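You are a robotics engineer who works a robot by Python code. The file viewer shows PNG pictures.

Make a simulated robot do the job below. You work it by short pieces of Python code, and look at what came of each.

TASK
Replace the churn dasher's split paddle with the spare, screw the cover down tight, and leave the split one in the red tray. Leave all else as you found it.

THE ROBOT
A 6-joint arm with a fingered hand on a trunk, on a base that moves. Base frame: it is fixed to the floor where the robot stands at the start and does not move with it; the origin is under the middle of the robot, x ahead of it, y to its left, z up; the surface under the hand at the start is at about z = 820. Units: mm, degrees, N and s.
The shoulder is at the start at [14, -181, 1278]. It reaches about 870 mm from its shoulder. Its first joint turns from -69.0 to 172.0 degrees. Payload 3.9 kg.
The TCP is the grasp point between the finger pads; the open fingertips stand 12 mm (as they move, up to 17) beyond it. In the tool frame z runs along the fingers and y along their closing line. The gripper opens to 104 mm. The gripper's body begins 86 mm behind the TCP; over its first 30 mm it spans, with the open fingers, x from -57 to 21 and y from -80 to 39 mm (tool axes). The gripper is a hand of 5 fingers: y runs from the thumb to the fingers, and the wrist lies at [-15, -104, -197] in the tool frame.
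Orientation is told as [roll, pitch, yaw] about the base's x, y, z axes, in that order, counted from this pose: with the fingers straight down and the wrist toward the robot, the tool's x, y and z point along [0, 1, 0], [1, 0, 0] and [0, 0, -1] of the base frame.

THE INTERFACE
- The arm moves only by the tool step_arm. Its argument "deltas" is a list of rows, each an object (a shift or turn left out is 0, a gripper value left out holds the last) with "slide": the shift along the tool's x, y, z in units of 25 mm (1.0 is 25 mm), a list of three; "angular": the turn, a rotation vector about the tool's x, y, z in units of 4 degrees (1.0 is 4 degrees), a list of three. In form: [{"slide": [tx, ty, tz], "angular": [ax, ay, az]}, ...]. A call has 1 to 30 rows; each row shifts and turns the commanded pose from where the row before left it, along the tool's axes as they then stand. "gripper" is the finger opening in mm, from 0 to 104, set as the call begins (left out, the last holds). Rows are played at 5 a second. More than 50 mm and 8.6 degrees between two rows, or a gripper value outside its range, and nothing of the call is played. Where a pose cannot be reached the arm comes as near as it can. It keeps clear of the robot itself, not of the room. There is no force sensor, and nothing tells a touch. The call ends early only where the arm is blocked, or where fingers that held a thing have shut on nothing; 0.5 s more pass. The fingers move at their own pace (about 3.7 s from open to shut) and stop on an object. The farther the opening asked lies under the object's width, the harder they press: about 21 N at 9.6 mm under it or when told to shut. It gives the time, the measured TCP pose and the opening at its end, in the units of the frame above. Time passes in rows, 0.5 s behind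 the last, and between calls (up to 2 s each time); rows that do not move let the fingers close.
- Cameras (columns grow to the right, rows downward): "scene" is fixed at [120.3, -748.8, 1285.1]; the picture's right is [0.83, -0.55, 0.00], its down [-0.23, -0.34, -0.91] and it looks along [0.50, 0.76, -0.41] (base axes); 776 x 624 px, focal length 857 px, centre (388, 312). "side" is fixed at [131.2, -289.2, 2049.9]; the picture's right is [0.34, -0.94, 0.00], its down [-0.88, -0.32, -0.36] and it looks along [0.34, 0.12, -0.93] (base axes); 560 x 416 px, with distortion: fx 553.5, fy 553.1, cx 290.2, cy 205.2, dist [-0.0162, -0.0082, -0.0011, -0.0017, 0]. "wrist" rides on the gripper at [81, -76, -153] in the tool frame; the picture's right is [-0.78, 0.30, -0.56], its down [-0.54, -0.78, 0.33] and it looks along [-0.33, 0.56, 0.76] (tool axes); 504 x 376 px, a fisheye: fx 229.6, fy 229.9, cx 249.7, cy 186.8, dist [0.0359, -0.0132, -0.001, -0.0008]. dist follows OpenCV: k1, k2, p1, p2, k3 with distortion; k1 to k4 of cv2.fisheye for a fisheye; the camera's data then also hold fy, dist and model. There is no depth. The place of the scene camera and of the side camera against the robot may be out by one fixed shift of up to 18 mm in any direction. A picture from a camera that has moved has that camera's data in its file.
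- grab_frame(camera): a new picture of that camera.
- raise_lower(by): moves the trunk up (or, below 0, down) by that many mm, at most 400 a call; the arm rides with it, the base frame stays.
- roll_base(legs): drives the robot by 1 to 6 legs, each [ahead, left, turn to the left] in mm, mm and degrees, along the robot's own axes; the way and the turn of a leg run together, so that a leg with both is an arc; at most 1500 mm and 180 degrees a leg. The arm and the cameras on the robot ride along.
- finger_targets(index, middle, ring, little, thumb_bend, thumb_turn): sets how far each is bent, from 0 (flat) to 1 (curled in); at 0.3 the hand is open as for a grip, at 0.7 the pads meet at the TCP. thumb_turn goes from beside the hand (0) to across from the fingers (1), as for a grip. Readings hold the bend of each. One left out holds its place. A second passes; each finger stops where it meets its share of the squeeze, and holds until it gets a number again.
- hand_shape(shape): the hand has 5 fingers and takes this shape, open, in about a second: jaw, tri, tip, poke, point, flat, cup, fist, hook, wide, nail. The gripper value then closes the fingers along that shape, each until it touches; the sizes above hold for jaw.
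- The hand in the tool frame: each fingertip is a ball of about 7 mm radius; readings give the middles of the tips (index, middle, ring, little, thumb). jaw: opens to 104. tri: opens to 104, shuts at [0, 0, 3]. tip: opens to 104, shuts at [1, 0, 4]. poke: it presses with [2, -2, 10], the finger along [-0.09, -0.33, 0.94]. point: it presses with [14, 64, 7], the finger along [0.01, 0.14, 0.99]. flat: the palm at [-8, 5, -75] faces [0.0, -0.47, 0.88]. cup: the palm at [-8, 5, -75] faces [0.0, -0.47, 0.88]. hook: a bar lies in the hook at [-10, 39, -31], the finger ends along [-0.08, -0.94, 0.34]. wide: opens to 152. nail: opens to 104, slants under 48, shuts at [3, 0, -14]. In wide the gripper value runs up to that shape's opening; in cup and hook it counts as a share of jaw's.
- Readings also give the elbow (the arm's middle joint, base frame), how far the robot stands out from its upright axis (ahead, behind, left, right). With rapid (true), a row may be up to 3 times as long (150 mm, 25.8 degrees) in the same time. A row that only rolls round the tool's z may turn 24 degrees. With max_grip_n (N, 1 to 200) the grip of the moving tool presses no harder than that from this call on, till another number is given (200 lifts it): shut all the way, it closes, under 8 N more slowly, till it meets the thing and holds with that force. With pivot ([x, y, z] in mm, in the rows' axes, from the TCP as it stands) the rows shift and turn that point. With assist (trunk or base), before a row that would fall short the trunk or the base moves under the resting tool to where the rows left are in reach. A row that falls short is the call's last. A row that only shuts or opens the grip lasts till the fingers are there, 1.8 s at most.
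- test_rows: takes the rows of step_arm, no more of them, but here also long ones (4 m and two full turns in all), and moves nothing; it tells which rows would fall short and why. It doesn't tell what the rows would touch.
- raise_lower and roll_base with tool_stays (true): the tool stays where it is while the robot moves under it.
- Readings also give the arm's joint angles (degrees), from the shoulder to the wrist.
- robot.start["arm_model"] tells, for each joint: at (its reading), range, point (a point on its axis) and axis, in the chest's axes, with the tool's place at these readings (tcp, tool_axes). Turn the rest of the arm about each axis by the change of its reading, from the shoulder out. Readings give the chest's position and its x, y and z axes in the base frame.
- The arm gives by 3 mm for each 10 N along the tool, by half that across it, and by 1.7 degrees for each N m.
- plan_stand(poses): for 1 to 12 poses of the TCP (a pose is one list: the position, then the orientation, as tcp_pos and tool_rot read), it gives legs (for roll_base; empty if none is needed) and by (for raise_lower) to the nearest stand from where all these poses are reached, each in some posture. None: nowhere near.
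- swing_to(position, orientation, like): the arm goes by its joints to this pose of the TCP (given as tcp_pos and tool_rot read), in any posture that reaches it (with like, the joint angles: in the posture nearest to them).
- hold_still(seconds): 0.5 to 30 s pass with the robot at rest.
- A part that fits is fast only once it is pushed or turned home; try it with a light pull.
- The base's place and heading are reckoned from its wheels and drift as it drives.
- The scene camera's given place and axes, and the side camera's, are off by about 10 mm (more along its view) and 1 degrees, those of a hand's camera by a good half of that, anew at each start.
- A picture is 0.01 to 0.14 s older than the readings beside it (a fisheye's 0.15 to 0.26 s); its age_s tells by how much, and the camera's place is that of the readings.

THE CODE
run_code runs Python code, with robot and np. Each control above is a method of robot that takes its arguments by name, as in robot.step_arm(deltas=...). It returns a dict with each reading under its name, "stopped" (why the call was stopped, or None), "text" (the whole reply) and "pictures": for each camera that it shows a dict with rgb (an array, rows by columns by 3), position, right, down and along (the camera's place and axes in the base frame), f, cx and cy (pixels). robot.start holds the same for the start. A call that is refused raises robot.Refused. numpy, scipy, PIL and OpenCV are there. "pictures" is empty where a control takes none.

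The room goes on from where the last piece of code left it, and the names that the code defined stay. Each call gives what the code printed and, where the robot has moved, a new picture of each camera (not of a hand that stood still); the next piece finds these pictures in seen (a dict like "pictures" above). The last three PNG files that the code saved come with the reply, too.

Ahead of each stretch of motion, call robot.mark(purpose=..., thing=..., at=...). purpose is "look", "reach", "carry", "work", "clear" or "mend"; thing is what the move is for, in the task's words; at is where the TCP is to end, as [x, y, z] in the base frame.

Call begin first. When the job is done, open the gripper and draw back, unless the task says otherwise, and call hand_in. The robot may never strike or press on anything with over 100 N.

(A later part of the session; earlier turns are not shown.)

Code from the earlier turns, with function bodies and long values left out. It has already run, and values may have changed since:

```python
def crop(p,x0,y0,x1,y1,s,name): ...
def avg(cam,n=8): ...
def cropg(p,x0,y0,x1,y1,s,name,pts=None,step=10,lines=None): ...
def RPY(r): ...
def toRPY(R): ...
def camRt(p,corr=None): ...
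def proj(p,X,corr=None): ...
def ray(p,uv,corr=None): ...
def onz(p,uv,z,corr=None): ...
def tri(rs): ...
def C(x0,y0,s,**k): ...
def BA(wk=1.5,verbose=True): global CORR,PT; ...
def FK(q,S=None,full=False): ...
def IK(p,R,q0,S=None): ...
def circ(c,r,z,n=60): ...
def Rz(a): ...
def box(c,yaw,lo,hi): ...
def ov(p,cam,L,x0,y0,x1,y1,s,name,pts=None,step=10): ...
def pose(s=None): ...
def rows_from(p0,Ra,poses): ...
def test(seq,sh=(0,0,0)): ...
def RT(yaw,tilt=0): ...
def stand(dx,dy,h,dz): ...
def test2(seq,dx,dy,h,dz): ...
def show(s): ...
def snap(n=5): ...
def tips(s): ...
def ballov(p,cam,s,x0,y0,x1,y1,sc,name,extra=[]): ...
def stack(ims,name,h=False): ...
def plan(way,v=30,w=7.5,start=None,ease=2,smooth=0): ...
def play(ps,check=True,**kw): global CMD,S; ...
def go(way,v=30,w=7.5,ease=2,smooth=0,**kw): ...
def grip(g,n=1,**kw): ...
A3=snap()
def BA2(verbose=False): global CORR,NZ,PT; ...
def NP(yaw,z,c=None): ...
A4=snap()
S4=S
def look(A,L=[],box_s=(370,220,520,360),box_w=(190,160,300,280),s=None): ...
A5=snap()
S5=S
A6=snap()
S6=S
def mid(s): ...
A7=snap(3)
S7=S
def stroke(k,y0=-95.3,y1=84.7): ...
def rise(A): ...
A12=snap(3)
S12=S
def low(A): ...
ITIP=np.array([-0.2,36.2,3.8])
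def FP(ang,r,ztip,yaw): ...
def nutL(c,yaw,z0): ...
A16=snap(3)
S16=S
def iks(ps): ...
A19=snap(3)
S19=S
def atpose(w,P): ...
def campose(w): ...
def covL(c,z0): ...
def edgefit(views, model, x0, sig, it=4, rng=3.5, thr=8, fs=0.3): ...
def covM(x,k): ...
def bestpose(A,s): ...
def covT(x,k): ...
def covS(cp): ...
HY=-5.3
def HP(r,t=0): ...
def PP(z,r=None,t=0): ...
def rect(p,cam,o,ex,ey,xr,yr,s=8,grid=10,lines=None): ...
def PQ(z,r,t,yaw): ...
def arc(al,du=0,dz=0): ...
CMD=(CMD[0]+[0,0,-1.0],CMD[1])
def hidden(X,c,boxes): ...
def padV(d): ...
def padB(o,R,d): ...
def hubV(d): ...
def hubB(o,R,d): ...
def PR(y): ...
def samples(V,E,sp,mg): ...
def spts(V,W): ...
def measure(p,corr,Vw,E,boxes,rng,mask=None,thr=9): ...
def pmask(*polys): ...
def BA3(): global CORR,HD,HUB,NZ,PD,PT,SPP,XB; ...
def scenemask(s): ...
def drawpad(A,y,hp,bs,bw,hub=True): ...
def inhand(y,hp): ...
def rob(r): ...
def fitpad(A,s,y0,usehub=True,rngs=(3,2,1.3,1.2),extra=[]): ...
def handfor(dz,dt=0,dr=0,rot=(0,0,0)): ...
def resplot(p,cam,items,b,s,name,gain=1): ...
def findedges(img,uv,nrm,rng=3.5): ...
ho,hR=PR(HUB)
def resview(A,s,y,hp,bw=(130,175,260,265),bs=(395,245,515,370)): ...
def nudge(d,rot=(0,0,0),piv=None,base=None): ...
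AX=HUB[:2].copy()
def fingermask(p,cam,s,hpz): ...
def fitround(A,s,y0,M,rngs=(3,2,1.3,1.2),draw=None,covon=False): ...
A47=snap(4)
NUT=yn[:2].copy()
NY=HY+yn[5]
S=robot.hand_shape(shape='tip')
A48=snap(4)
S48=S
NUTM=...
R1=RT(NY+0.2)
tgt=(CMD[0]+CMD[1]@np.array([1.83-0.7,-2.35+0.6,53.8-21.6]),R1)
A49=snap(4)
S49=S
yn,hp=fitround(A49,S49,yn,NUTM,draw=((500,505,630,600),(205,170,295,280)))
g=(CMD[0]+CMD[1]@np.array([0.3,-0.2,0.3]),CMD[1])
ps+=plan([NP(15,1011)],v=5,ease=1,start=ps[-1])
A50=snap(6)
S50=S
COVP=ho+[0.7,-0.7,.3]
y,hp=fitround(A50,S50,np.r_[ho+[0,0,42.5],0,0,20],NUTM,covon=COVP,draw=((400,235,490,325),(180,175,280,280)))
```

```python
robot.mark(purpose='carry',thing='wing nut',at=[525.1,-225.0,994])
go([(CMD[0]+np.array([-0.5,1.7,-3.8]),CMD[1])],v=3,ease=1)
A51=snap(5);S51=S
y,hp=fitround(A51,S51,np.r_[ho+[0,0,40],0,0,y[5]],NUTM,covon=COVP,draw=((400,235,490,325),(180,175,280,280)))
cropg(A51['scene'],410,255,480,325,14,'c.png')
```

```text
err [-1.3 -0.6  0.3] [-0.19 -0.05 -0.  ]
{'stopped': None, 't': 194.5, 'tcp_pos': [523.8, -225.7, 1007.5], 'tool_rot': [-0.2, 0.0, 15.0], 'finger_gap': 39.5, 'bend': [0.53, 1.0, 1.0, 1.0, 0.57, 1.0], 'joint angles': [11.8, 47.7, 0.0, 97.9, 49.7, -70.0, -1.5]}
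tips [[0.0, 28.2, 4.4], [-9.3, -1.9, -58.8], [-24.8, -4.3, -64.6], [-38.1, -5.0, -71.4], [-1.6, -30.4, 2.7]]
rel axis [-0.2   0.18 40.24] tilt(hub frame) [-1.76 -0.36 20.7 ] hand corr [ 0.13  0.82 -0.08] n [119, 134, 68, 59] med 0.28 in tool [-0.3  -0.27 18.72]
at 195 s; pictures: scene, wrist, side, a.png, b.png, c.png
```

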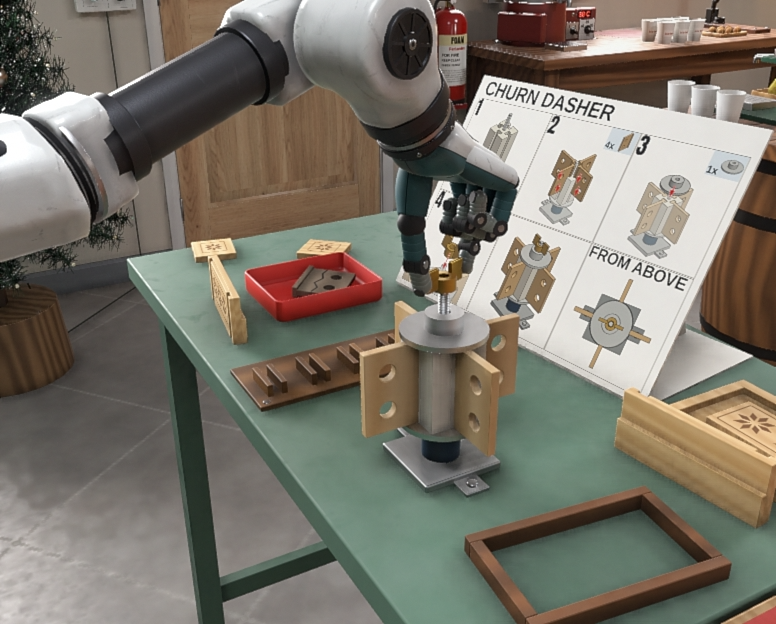

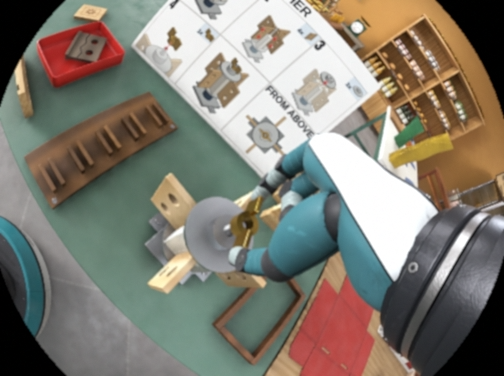

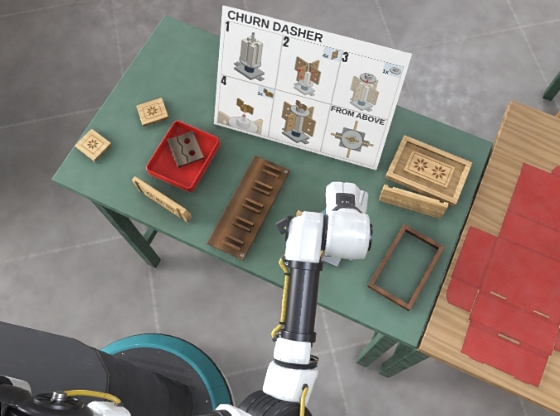

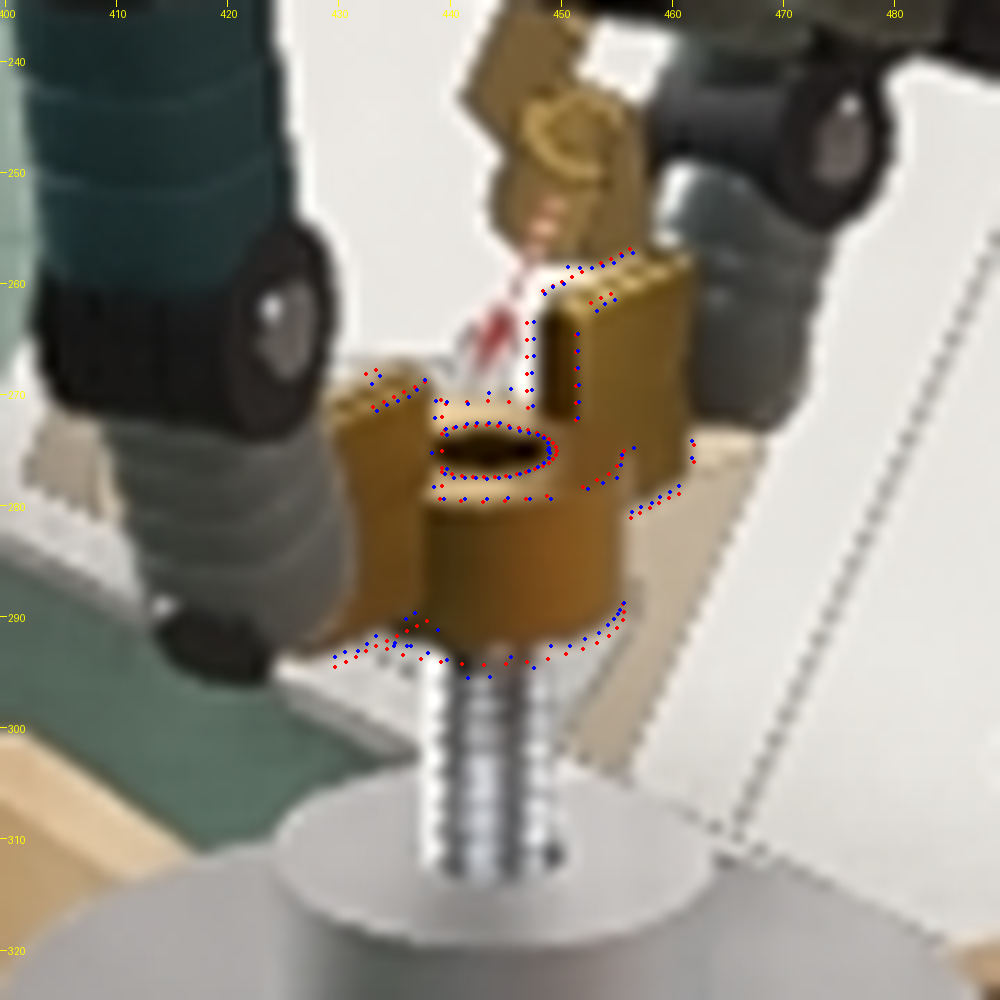

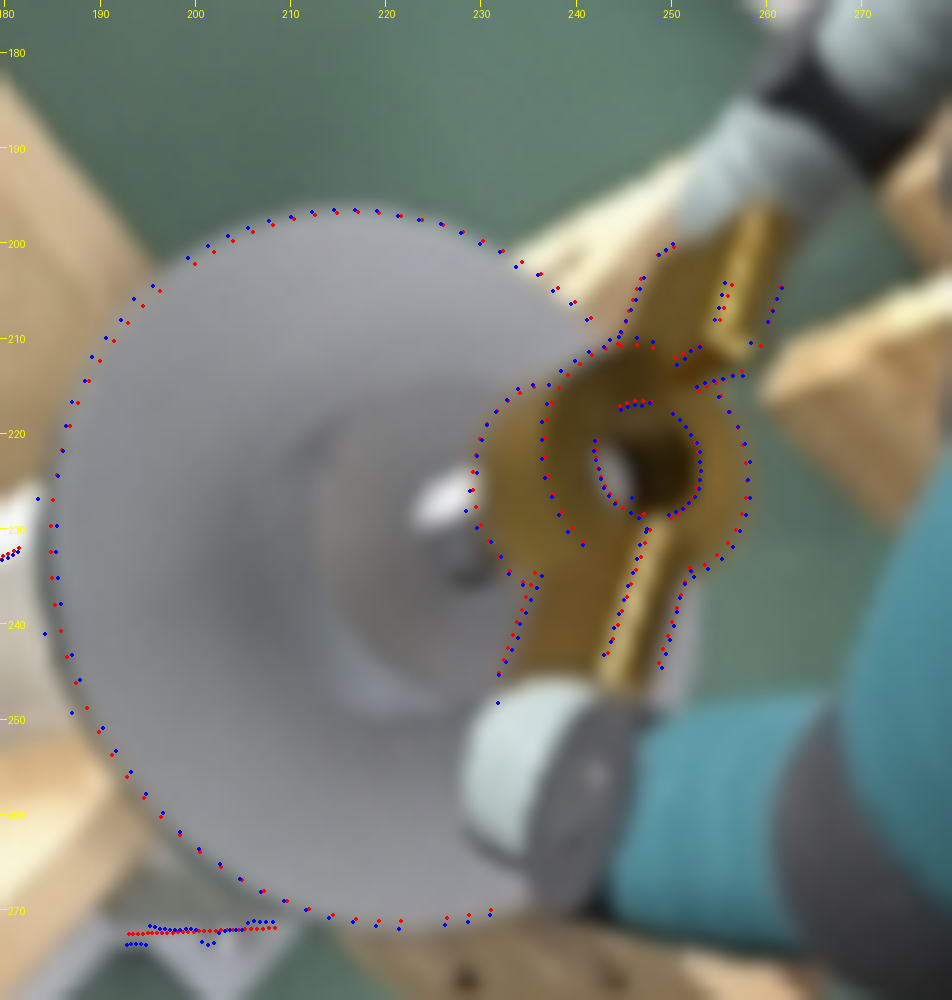

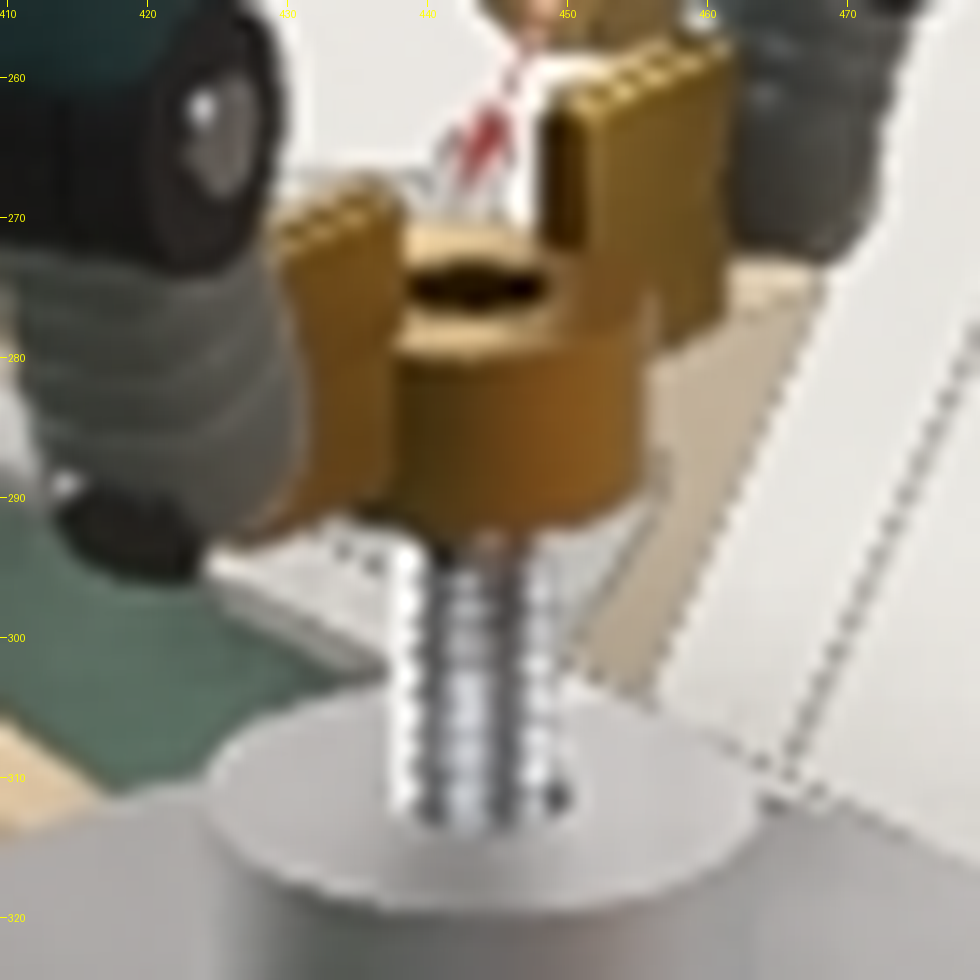

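```python
go([(np.r_[CMD[0][:2],992.5],CMD[1])],v=2.5,ease=1)
A52=snap(5);S52=S
y,hp=fitround(A52,S52,np.r_[ho+[0,0,26],0,0,y[5]],NUTM,covon=COVP,draw=((400,245,490,335),(180,175,280,280)))
cropg(A52['scene'],410,265,480,335,14,'c.png');low(A52);rise(A52)
```

```text
err [ 0.1 -1.9  0.1] [-0.19 -0.05 -0.  ]
{'stopped': None, 't': 196.3, 'tcp_pos': [525.2, -227.0, 992.6], 'tool_rot': [-0.2, 0.0, 15.0], 'finger_gap': 39.5, 'bend': [0.53, 1.0, 1.0, 1.0, 0.55, 1.0], 'joint angles': [11.3, 46.2, 0.0, 96.3, 48.8, -68.6, -2.9]}
tips [[0.0, 28.2, 4.4], [-9.3, -1.9, -58.8], [-24.8, -4.3, -64.6], [-38.1, -5.0, -71.4], [0.1, -30.5, 2.9]]
rel axis [ 0.6  -0.56 25.74] tilt(hub frame) [-3.26  1.29 19.97] hand corr [0.93 0.23 0.01] n [124, 133, 68, 59] med 0.27 in tool [-0.05 -0.81 17.62]
[ 22  22  22  22  23  22  22  22  23  25  30  45  89 183 182 173 170 167 162 157 152 153]
[36 18 15 28 52 73 78 73 67 65 65 64 65 66 66]
at 196 s; pictures: scene, wrist, side, a.png, b.png, c.png
```

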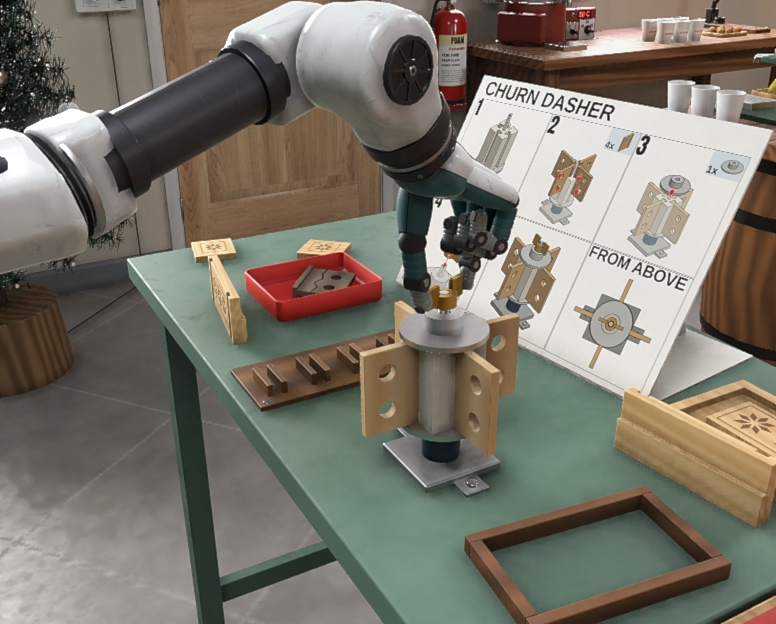

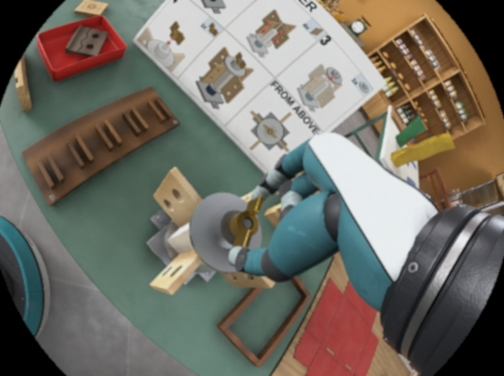

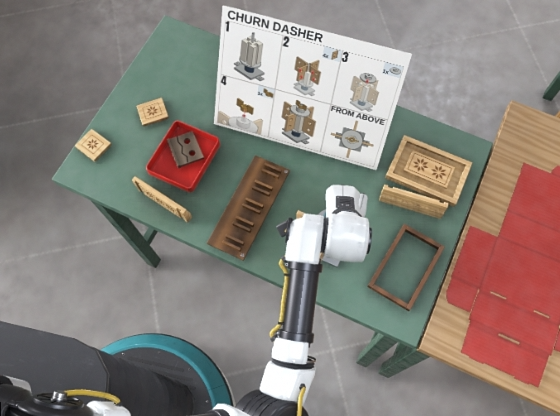

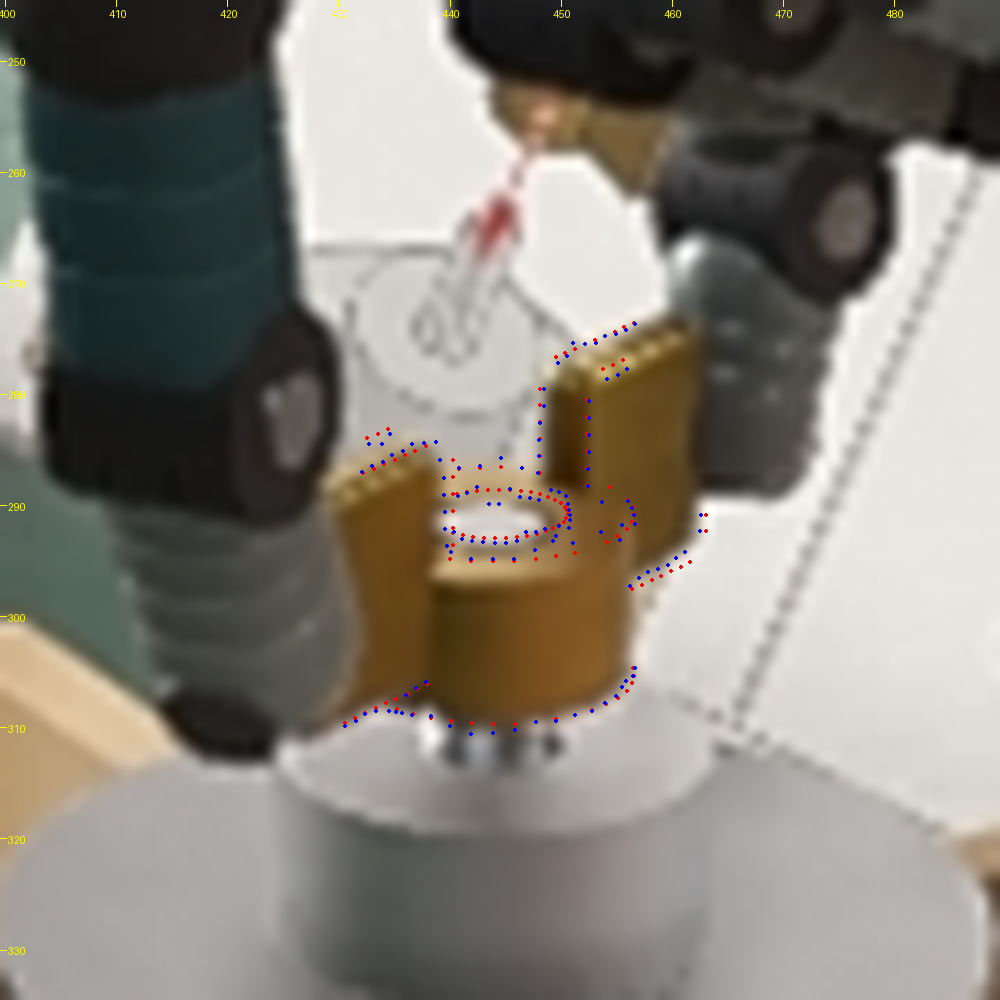

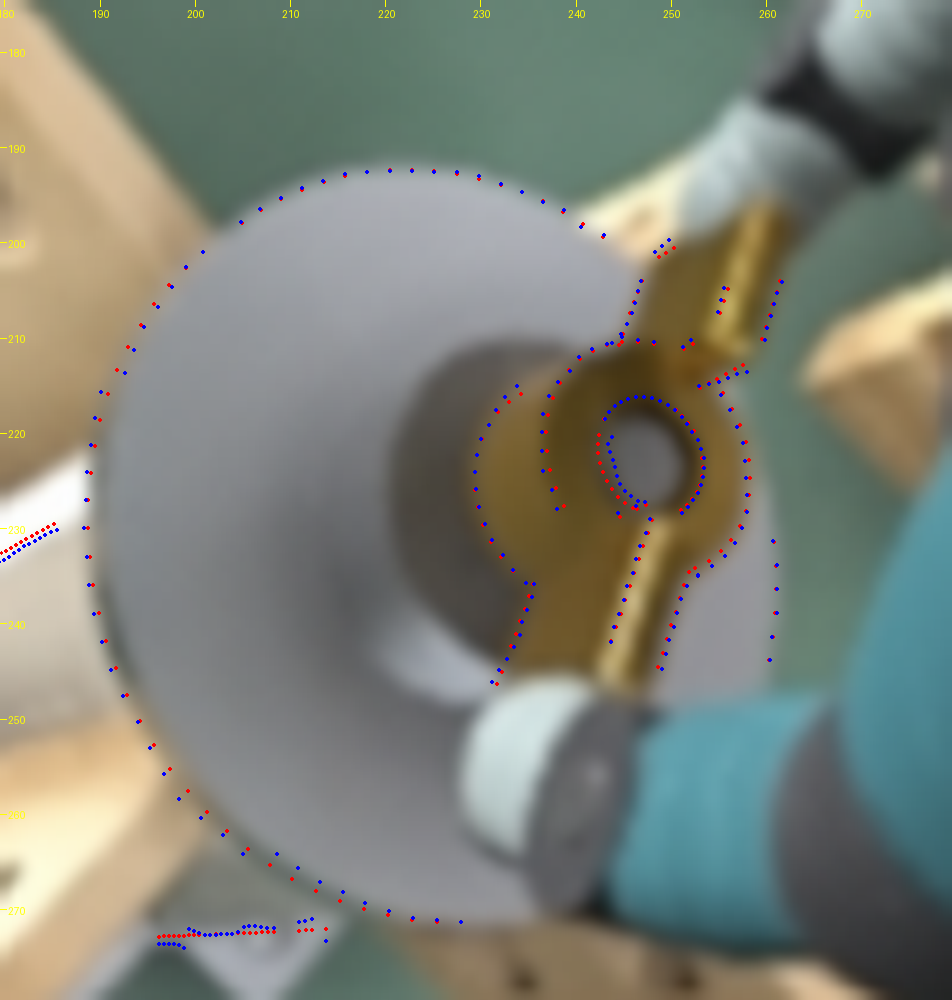

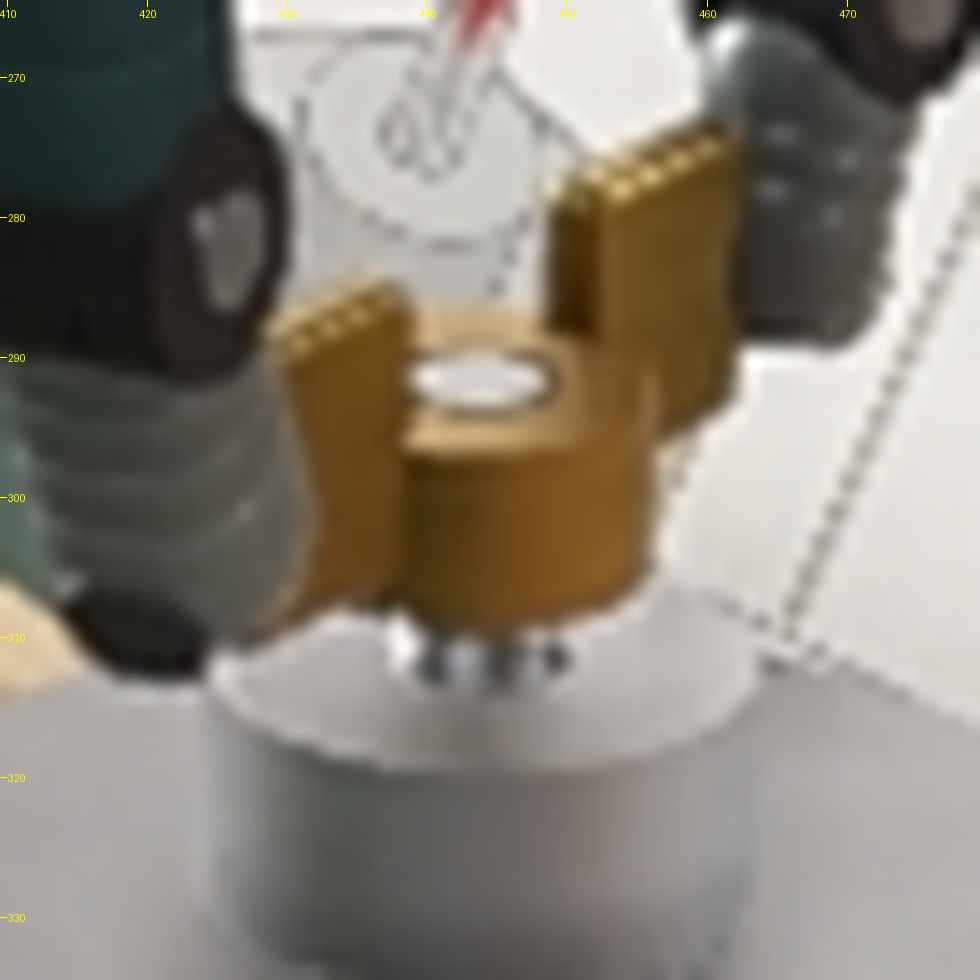

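```python
OFF=np.array([0,-0.6,0.])
robot.mark(purpose='work',thing='wing nut',at=list(np.round(NP(-95,991)[0],1)))
go([NP(0,991.7),NP(-40,991.3),NP(-95,991.0)],v=3,w=11,ease=1)
A53=snap(5);S53=S
y,hp=fitround(A53,S53,np.r_[ho+[0,0,25.3],0,0,-90],NUTM,covon=COVP,draw=((400,245,490,335),(180,175,280,280)))
cropg(A53['scene'],410,265,480,335,14,'c.png');low(A53);rise(A53)
```

```text
err [ 0.37 -0.44  0.8 ] [-0.32 -0.17 -0.2 ]
{'stopped': None, 't': 198.9, 'tcp_pos': [525.2, -227.1, 991.8], 'tool_rot': [0.2, -0.3, -95.2], 'finger_gap': 39.7, 'bend': [0.53, 1.0, 1.0, 1.0, 0.55, 1.0], 'joint angles': [33.9, 15.0, 0.0, 70.7, -26.0, -106.5, 86.9]}
tips [[0.0, 28.2, 4.4], [-9.3, -1.9, -58.8], [-24.8, -4.3, -64.6], [-38.1, -5.0, -71.4], [-1.2, -30.0, 1.9]]
rel axis [-0.21  0.15 24.53] tilt(hub frame) [ -0.23  -0.79 -89.82] hand corr [-0.61  1.53 -0.48] n [124, 133, 40, 58] med 0.27 in tool [ 0.23 -0.55 17.97]
[ 40  25  23  24  26  27  26  24  23  23  25  27  48 117 170 166 162 160 157 152 149 149]
[40 22 15 24 47 70 81 77 70 67 66 66 66 67 67]
at 199 s; pictures: scene, wrist, side, a.png, b.png, c.png
```

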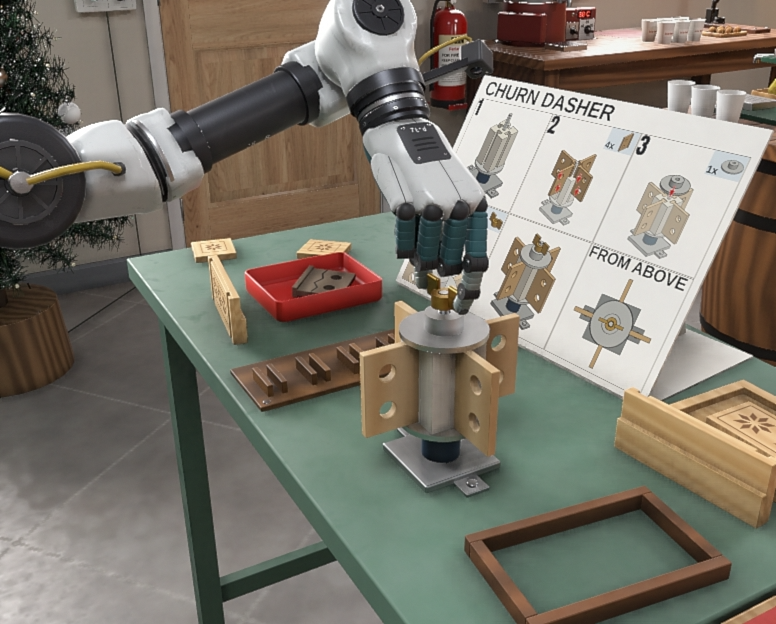

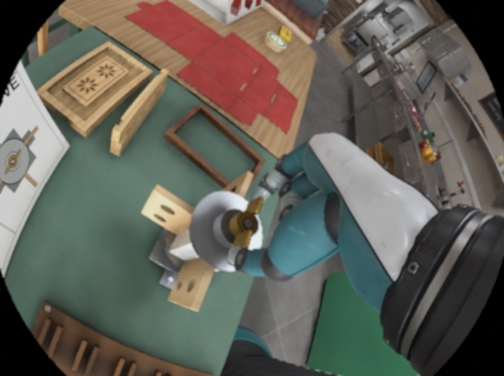

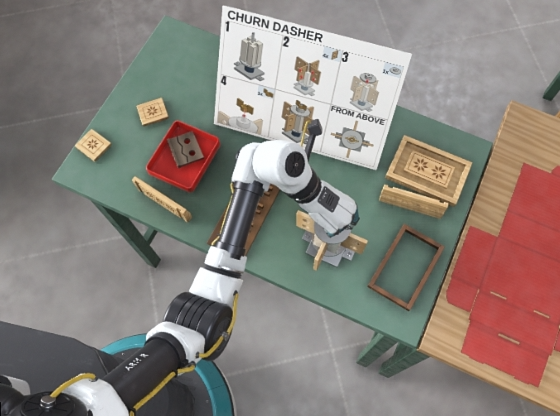

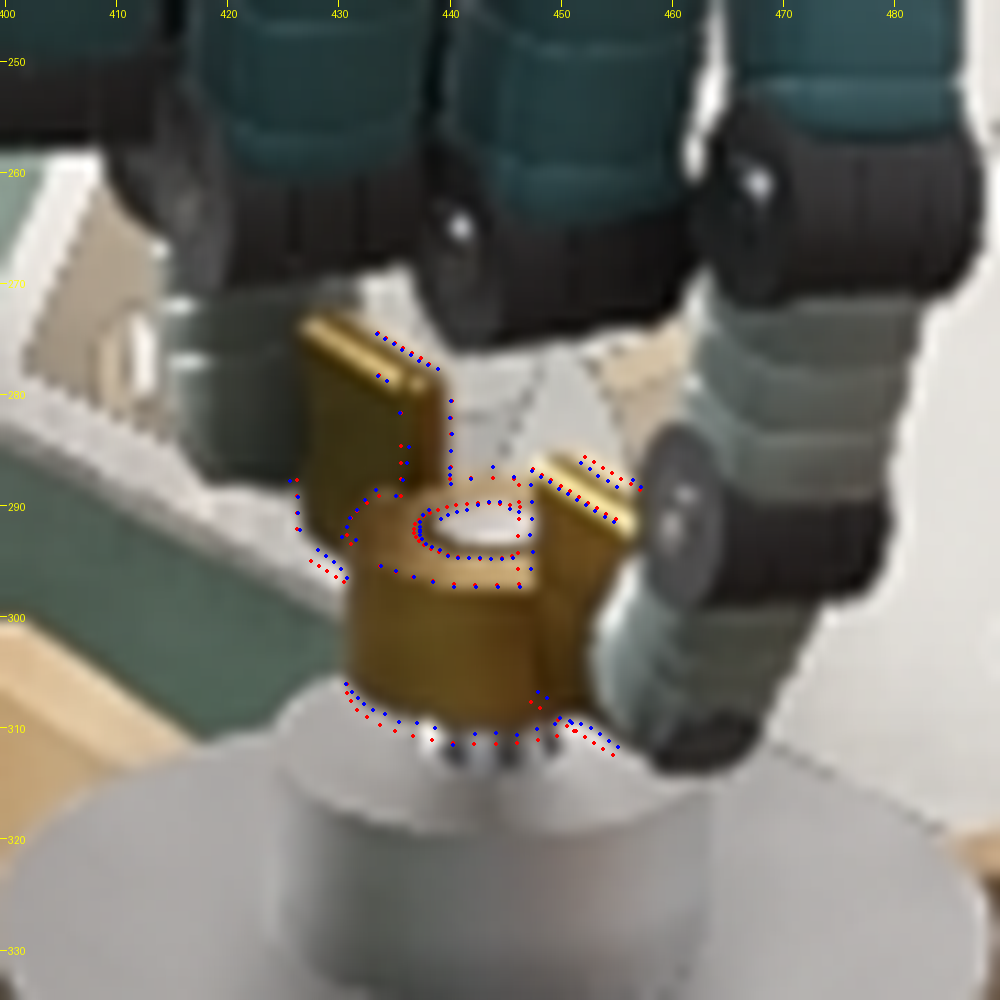

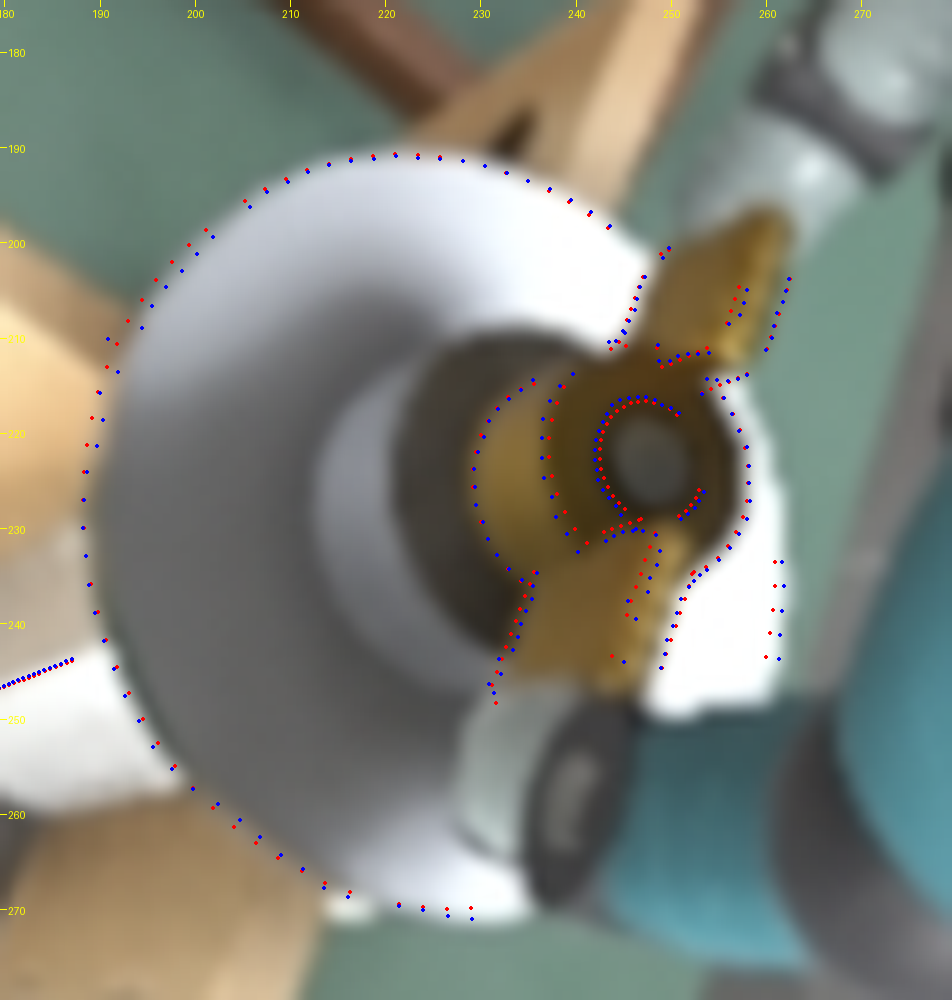

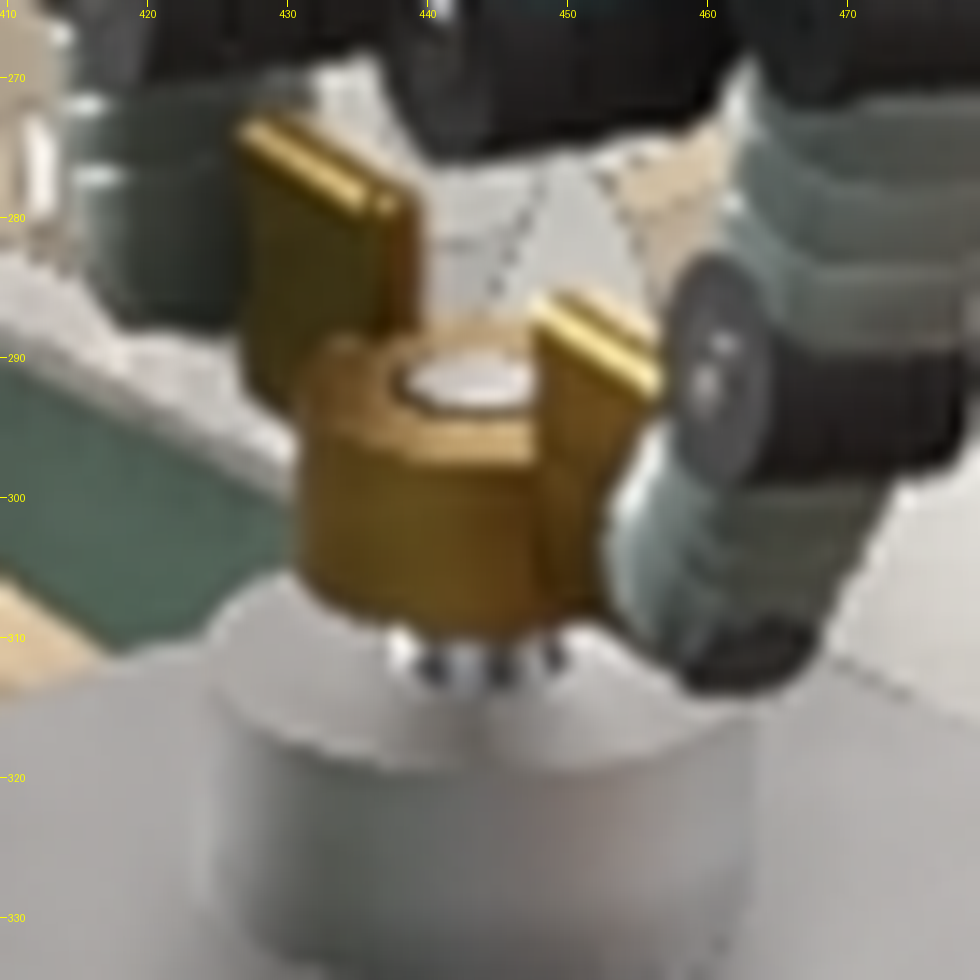

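```python
print(NUTM, ITIP)
def ZT(a): return 994.5+min(0,a+67)/360*1.5
robot.mark(purpose='work',thing='wing nut',at=list(np.round(FP(-427,20,ZT(-427),-5)[0],1)))
way=[NP(-70,995),FP(-22,33,994.5,-25),FP(-24,23,994.5,-10),FP(-43,20,994.5,-5)]
ps=plan(way,v=7,w=8,ease=1,smooth=.7)
ps+=[FP(a,20,ZT(a),-5) for a in [-55,-67,-85]+list(np.linspace(-107,-415,14))+[-427]]
print(len(ps))
for i in range(0,len(ps),30): pass
for p,R in ps[:18]:
    t=p+R@ITIP;th=p+R@np.array([0,-37,2]);print(np.round([np.hypot(*(t[:2]-AX)),np.degrees(np.arctan2(*(t[:2]-AX)[::-1])),t[2],np.hypot(*(th[:2]-AX))],1))
print(robot.test_rows(deltas=rows_from(*CMD,ps[:30]))['text'])
```

```text
{'circles': [(10.5, 0), (10.5, 13.2), (5.4, 13.2)], 'cyl': [(10.5, 0, 13.2)], 'boxes': [((8.4, -2.3, 3.3), (23.7, 2.3, 22.5)), ((-23.7, -2.3, 3.3), (-8.4, 2.3, 22.5))]} [-0.2 36.2  3.8]
32
[ 36.8 -91.6 987.8  36.4]
[ 36.8 -84.1 989.   36.4]
[ 36.8 -76.6 990.2  36.4]
[ 36.6 -69.2 991.2  36.6]
[ 36.  -61.9 991.8  37.2]
[ 35.2 -54.3 992.4  38. ]
[ 34.5 -46.3 992.9  38.7]
[ 33.9 -38.1 993.5  39.3]
[ 33.3 -29.5 994.   39.9]
[ 31.8 -23.4 994.4  41.4]
[ 27.9 -22.8 994.5  45.6]
[ 23.3 -25.  994.5  51. ]
[ 20.7 -36.2 994.5  56.1]
[ 20.  -43.  994.5  58.7]
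[ 20.  -55.  994.5  62.2]
[ 20.  -67.  994.5  66.2]
[ 20.  -85.  994.4  72.4]
[  20.  -107.   994.3   79.7]
every row is in reach
fingertips at the last pose, as now bent (base frame): [[534.0, -237.0, 993.0], [503.0, -242.0, 1056.0], [500.0, -258.0, 1062.0], [498.0, -270.0, 1068.0], [476.0, -232.0, 993.0]]
at 199 s; pictures: scene, wrist, side
```

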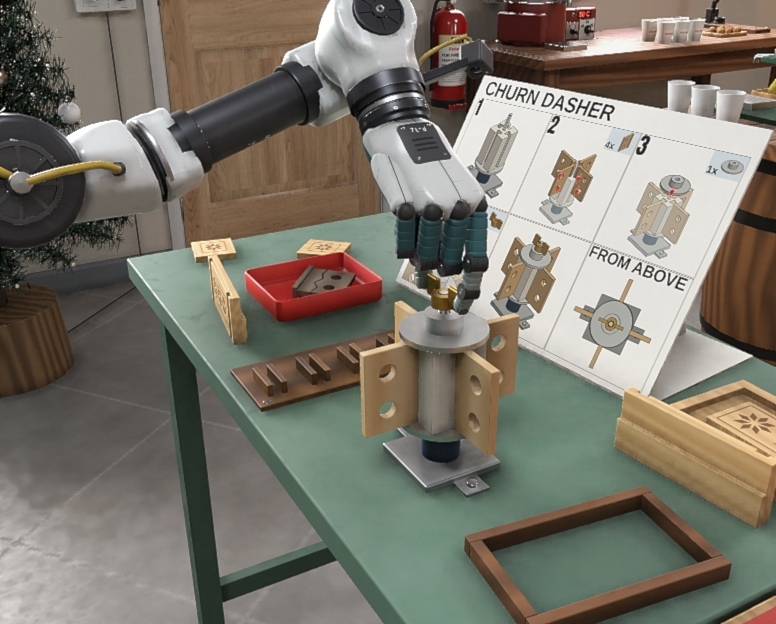

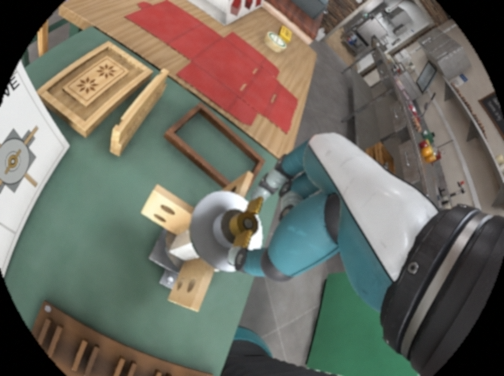

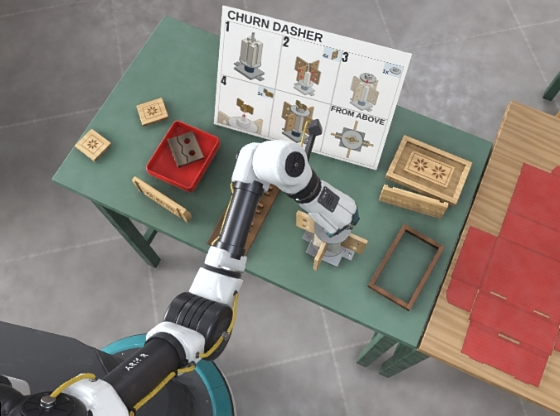

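```python
ps=plan(way,v=8,w=8.3,ease=1,smooth=.7)
ps+=[FP(a,20,ZT(a),-5) for a in [-58,-78]+list(np.linspace(-101,-413,14))+[-427]]
print(len(ps))
grip(58)
play(ps)
A54=snap(5);S54=S
y,hp=fitround(A54,S54,np.r_[ho+[0,0,23.6],0,0,-90],NUTM,covon=COVP,draw=((400,245,490,335),(180,150,290,260)))
cropg(A54['scene'],410,265,480,335,14,'c.png');low(A54);rise(A54)
```

```text
30
err [0.97 0.76 0.7 ] [-0.1   0.01 -0.1 ]
{'stopped': None, 't': 200.2, 'tcp_pos': [525.8, -225.9, 991.7], 'tool_rot': [0.0, -0.1, -95.1], 'finger_gap': 60.4, 'bend': [0.47, 0.93, 0.96, 0.98, 0.46, 1.0], 'joint angles': [33.8, 15.0, 0.0, 70.7, -26.0, -106.3, 86.7]}
tips [[0.0, 36.8, 4.2], [-8.6, -3.8, -48.3], [-25.0, -8.2, -57.6], [-36.8, -7.6, -64.1], [0.2, -36.8, 2.9]]
err [ 0.14 -0.78  0.2 ] [-0.21 -0.08  0.1 ]
{'stopped': None, 't': 206.8, 'tcp_pos': [496.8, -241.9, 997.0], 'tool_rot': [-0.2, -0.1, -4.9], 'finger_gap': 64.5, 'bend': [0.45, 0.93, 0.95, 0.96, 0.46, 1.0], 'joint angles': [1.7, 49.8, 0.0, 105.3, 35.1, -67.6, 26.0]}
tips [[-0.5, 38.1, 4.6], [-8.8, -2.9, -47.3], [-25.0, -7.4, -54.9], [-36.7, -8.2, -61.5], [0.2, -36.8, 2.9]]
rel axis [ 0.86  0.93 23.34] tilt(hub frame) [  3.32  -1.99 -83.91] hand corr [ 0.29  1.09 -0.46] n [168, 174, 62, 73] med 0.25 in tool [18.54 27.03 24.48]
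[ 43  44  24  18  20  21  22  22  21  21  21  20  21  26  61 121 137 130 125 119 114 112]
[28 18 13 12 12 15 28 47 58 59 56 55 56 56 56]
at 207 s; pictures: scene, wrist, side, a.png, b.png, c.png
```

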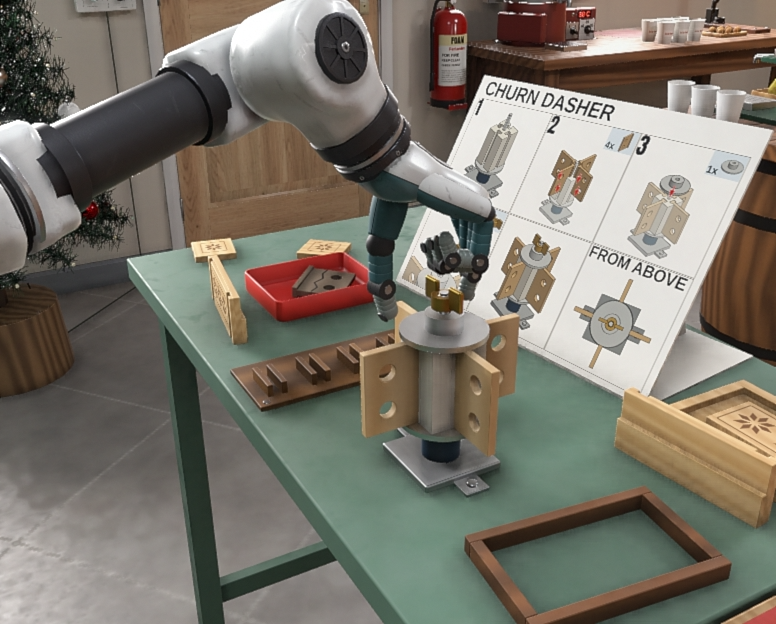

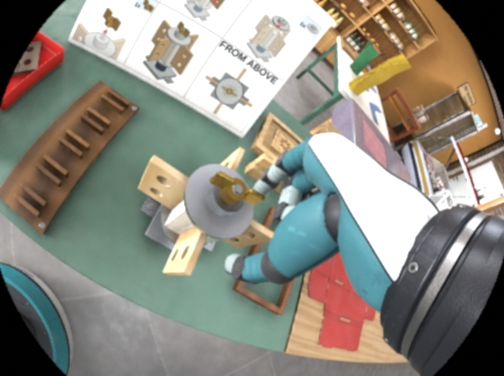

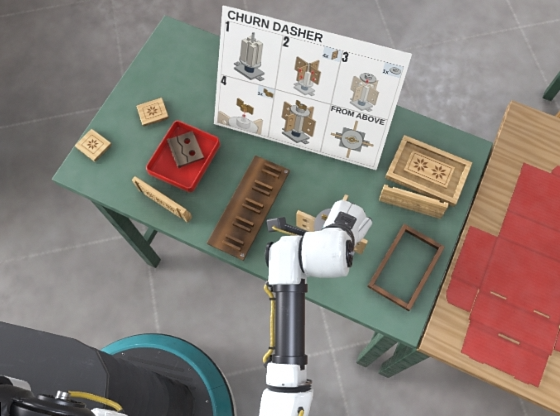

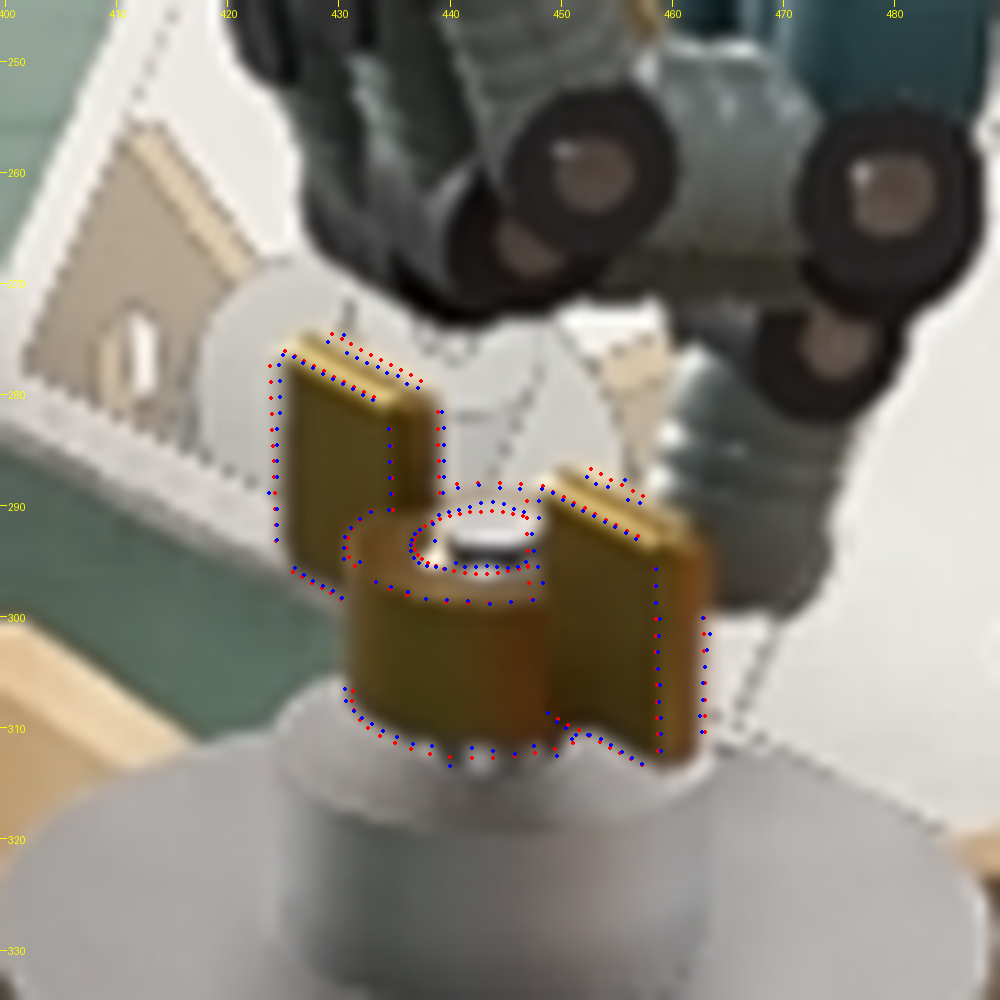

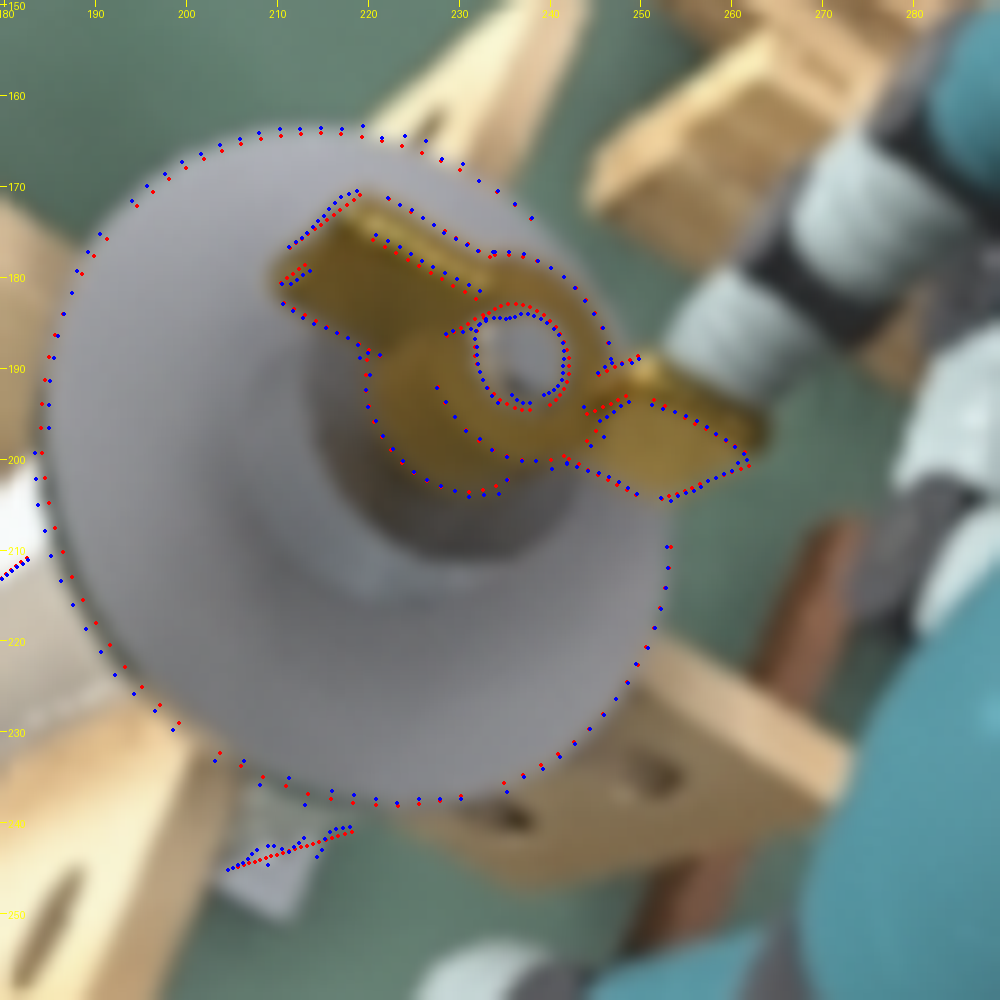

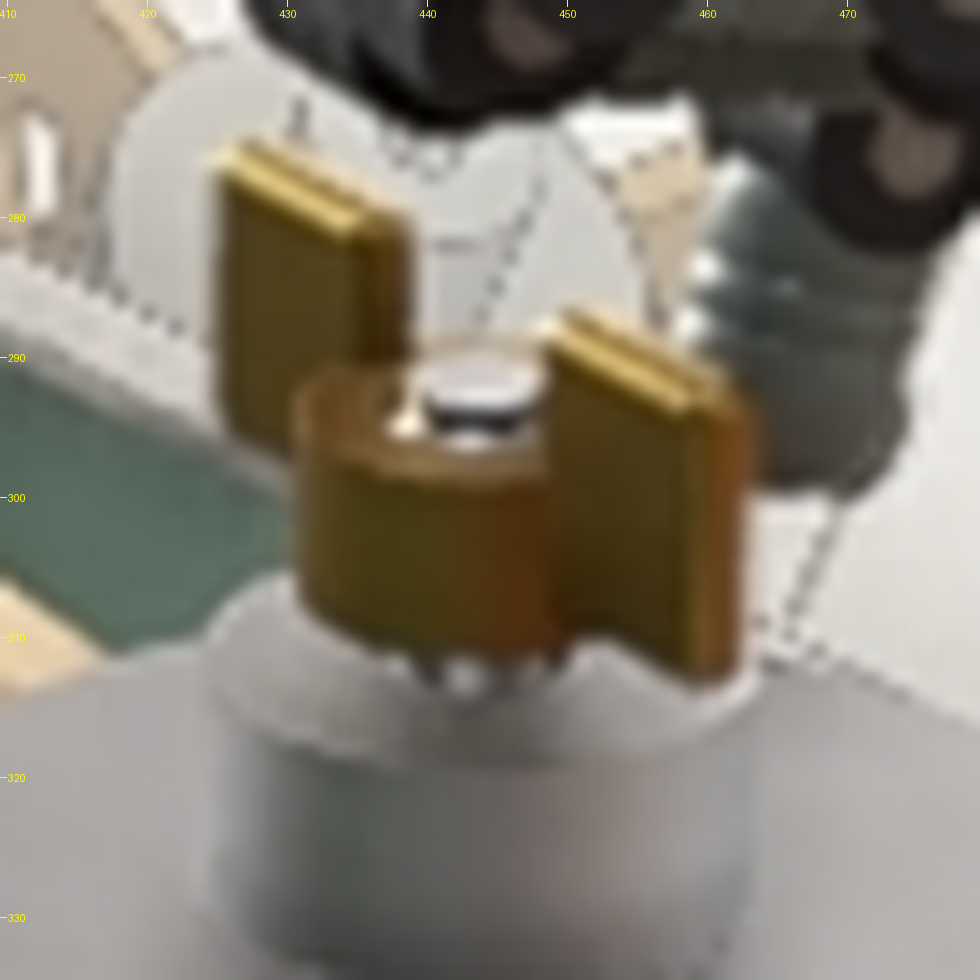

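```python
def ZT(a): return 993.8+min(0,a+67)/360*1.5
robot.mark(purpose='work',thing='wing nut',at=list(np.round(FP(-1147,20,ZT(-1147),-5)[0],1)))
ps=[FP(a,20,ZT(a),-5) for a in list(np.linspace(-441,-1133,29))+[-1147]]
play(ps)
A55=snap(5);S55=S
y,hp=fitround(A55,S55,np.r_[ho+[0,0,20.6],0,0,-84],NUTM,covon=COVP,draw=((400,245,490,335),(180,150,290,260)))
cropg(A55['scene'],410,265,480,335,14,'c.png');low(A55);rise(A55);low(A3);rise(A3)
```

```text
err [ 0.54 -0.78 -0.3 ] [-0.2   0.02 -0.  ]
{'stopped': None, 't': 213.8, 'tcp_pos': [497.2, -241.9, 992.8], 'tool_rot': [-0.2, 0.0, -5.0], 'finger_gap': 60.3, 'bend': [0.46, 0.93, 0.95, 0.96, 0.46, 1.0], 'joint angles': [1.7, 49.2, 0.0, 104.8, 34.7, -67.4, 25.5]}
tips [[-0.2, 37.1, 3.4], [-8.8, -2.9, -47.3], [-25.0, -7.4, -54.9], [-36.7, -8.2, -61.5], [0.2, -36.8, 2.9]]
rel axis [ 0.87  0.89 20.36] tilt(hub frame) [  3.04  -1.82 -81.6 ] hand corr [-0.35  1.   -0.42] n [164, 157, 62, 75] med 0.25 in tool [18.28 27.33 23.45]
[53 51 51 52 50 37 23 23 23 21 21 21 21 22 22 21 19 23 42 48 45 46]
[ 7  6  5  5  4  4  1  1  6 20 39 51 54 55 56]
[40 37 37 38 42 41 35 25 26 26 24 24 25 25 24 23 22 19 20 32 45 48]
[14 11  9  7  5  3 -1 -2  0  6 21 39 51 56 59]
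at 214 s; pictures: scene, wrist, side, a.png, b.png, c.png
```

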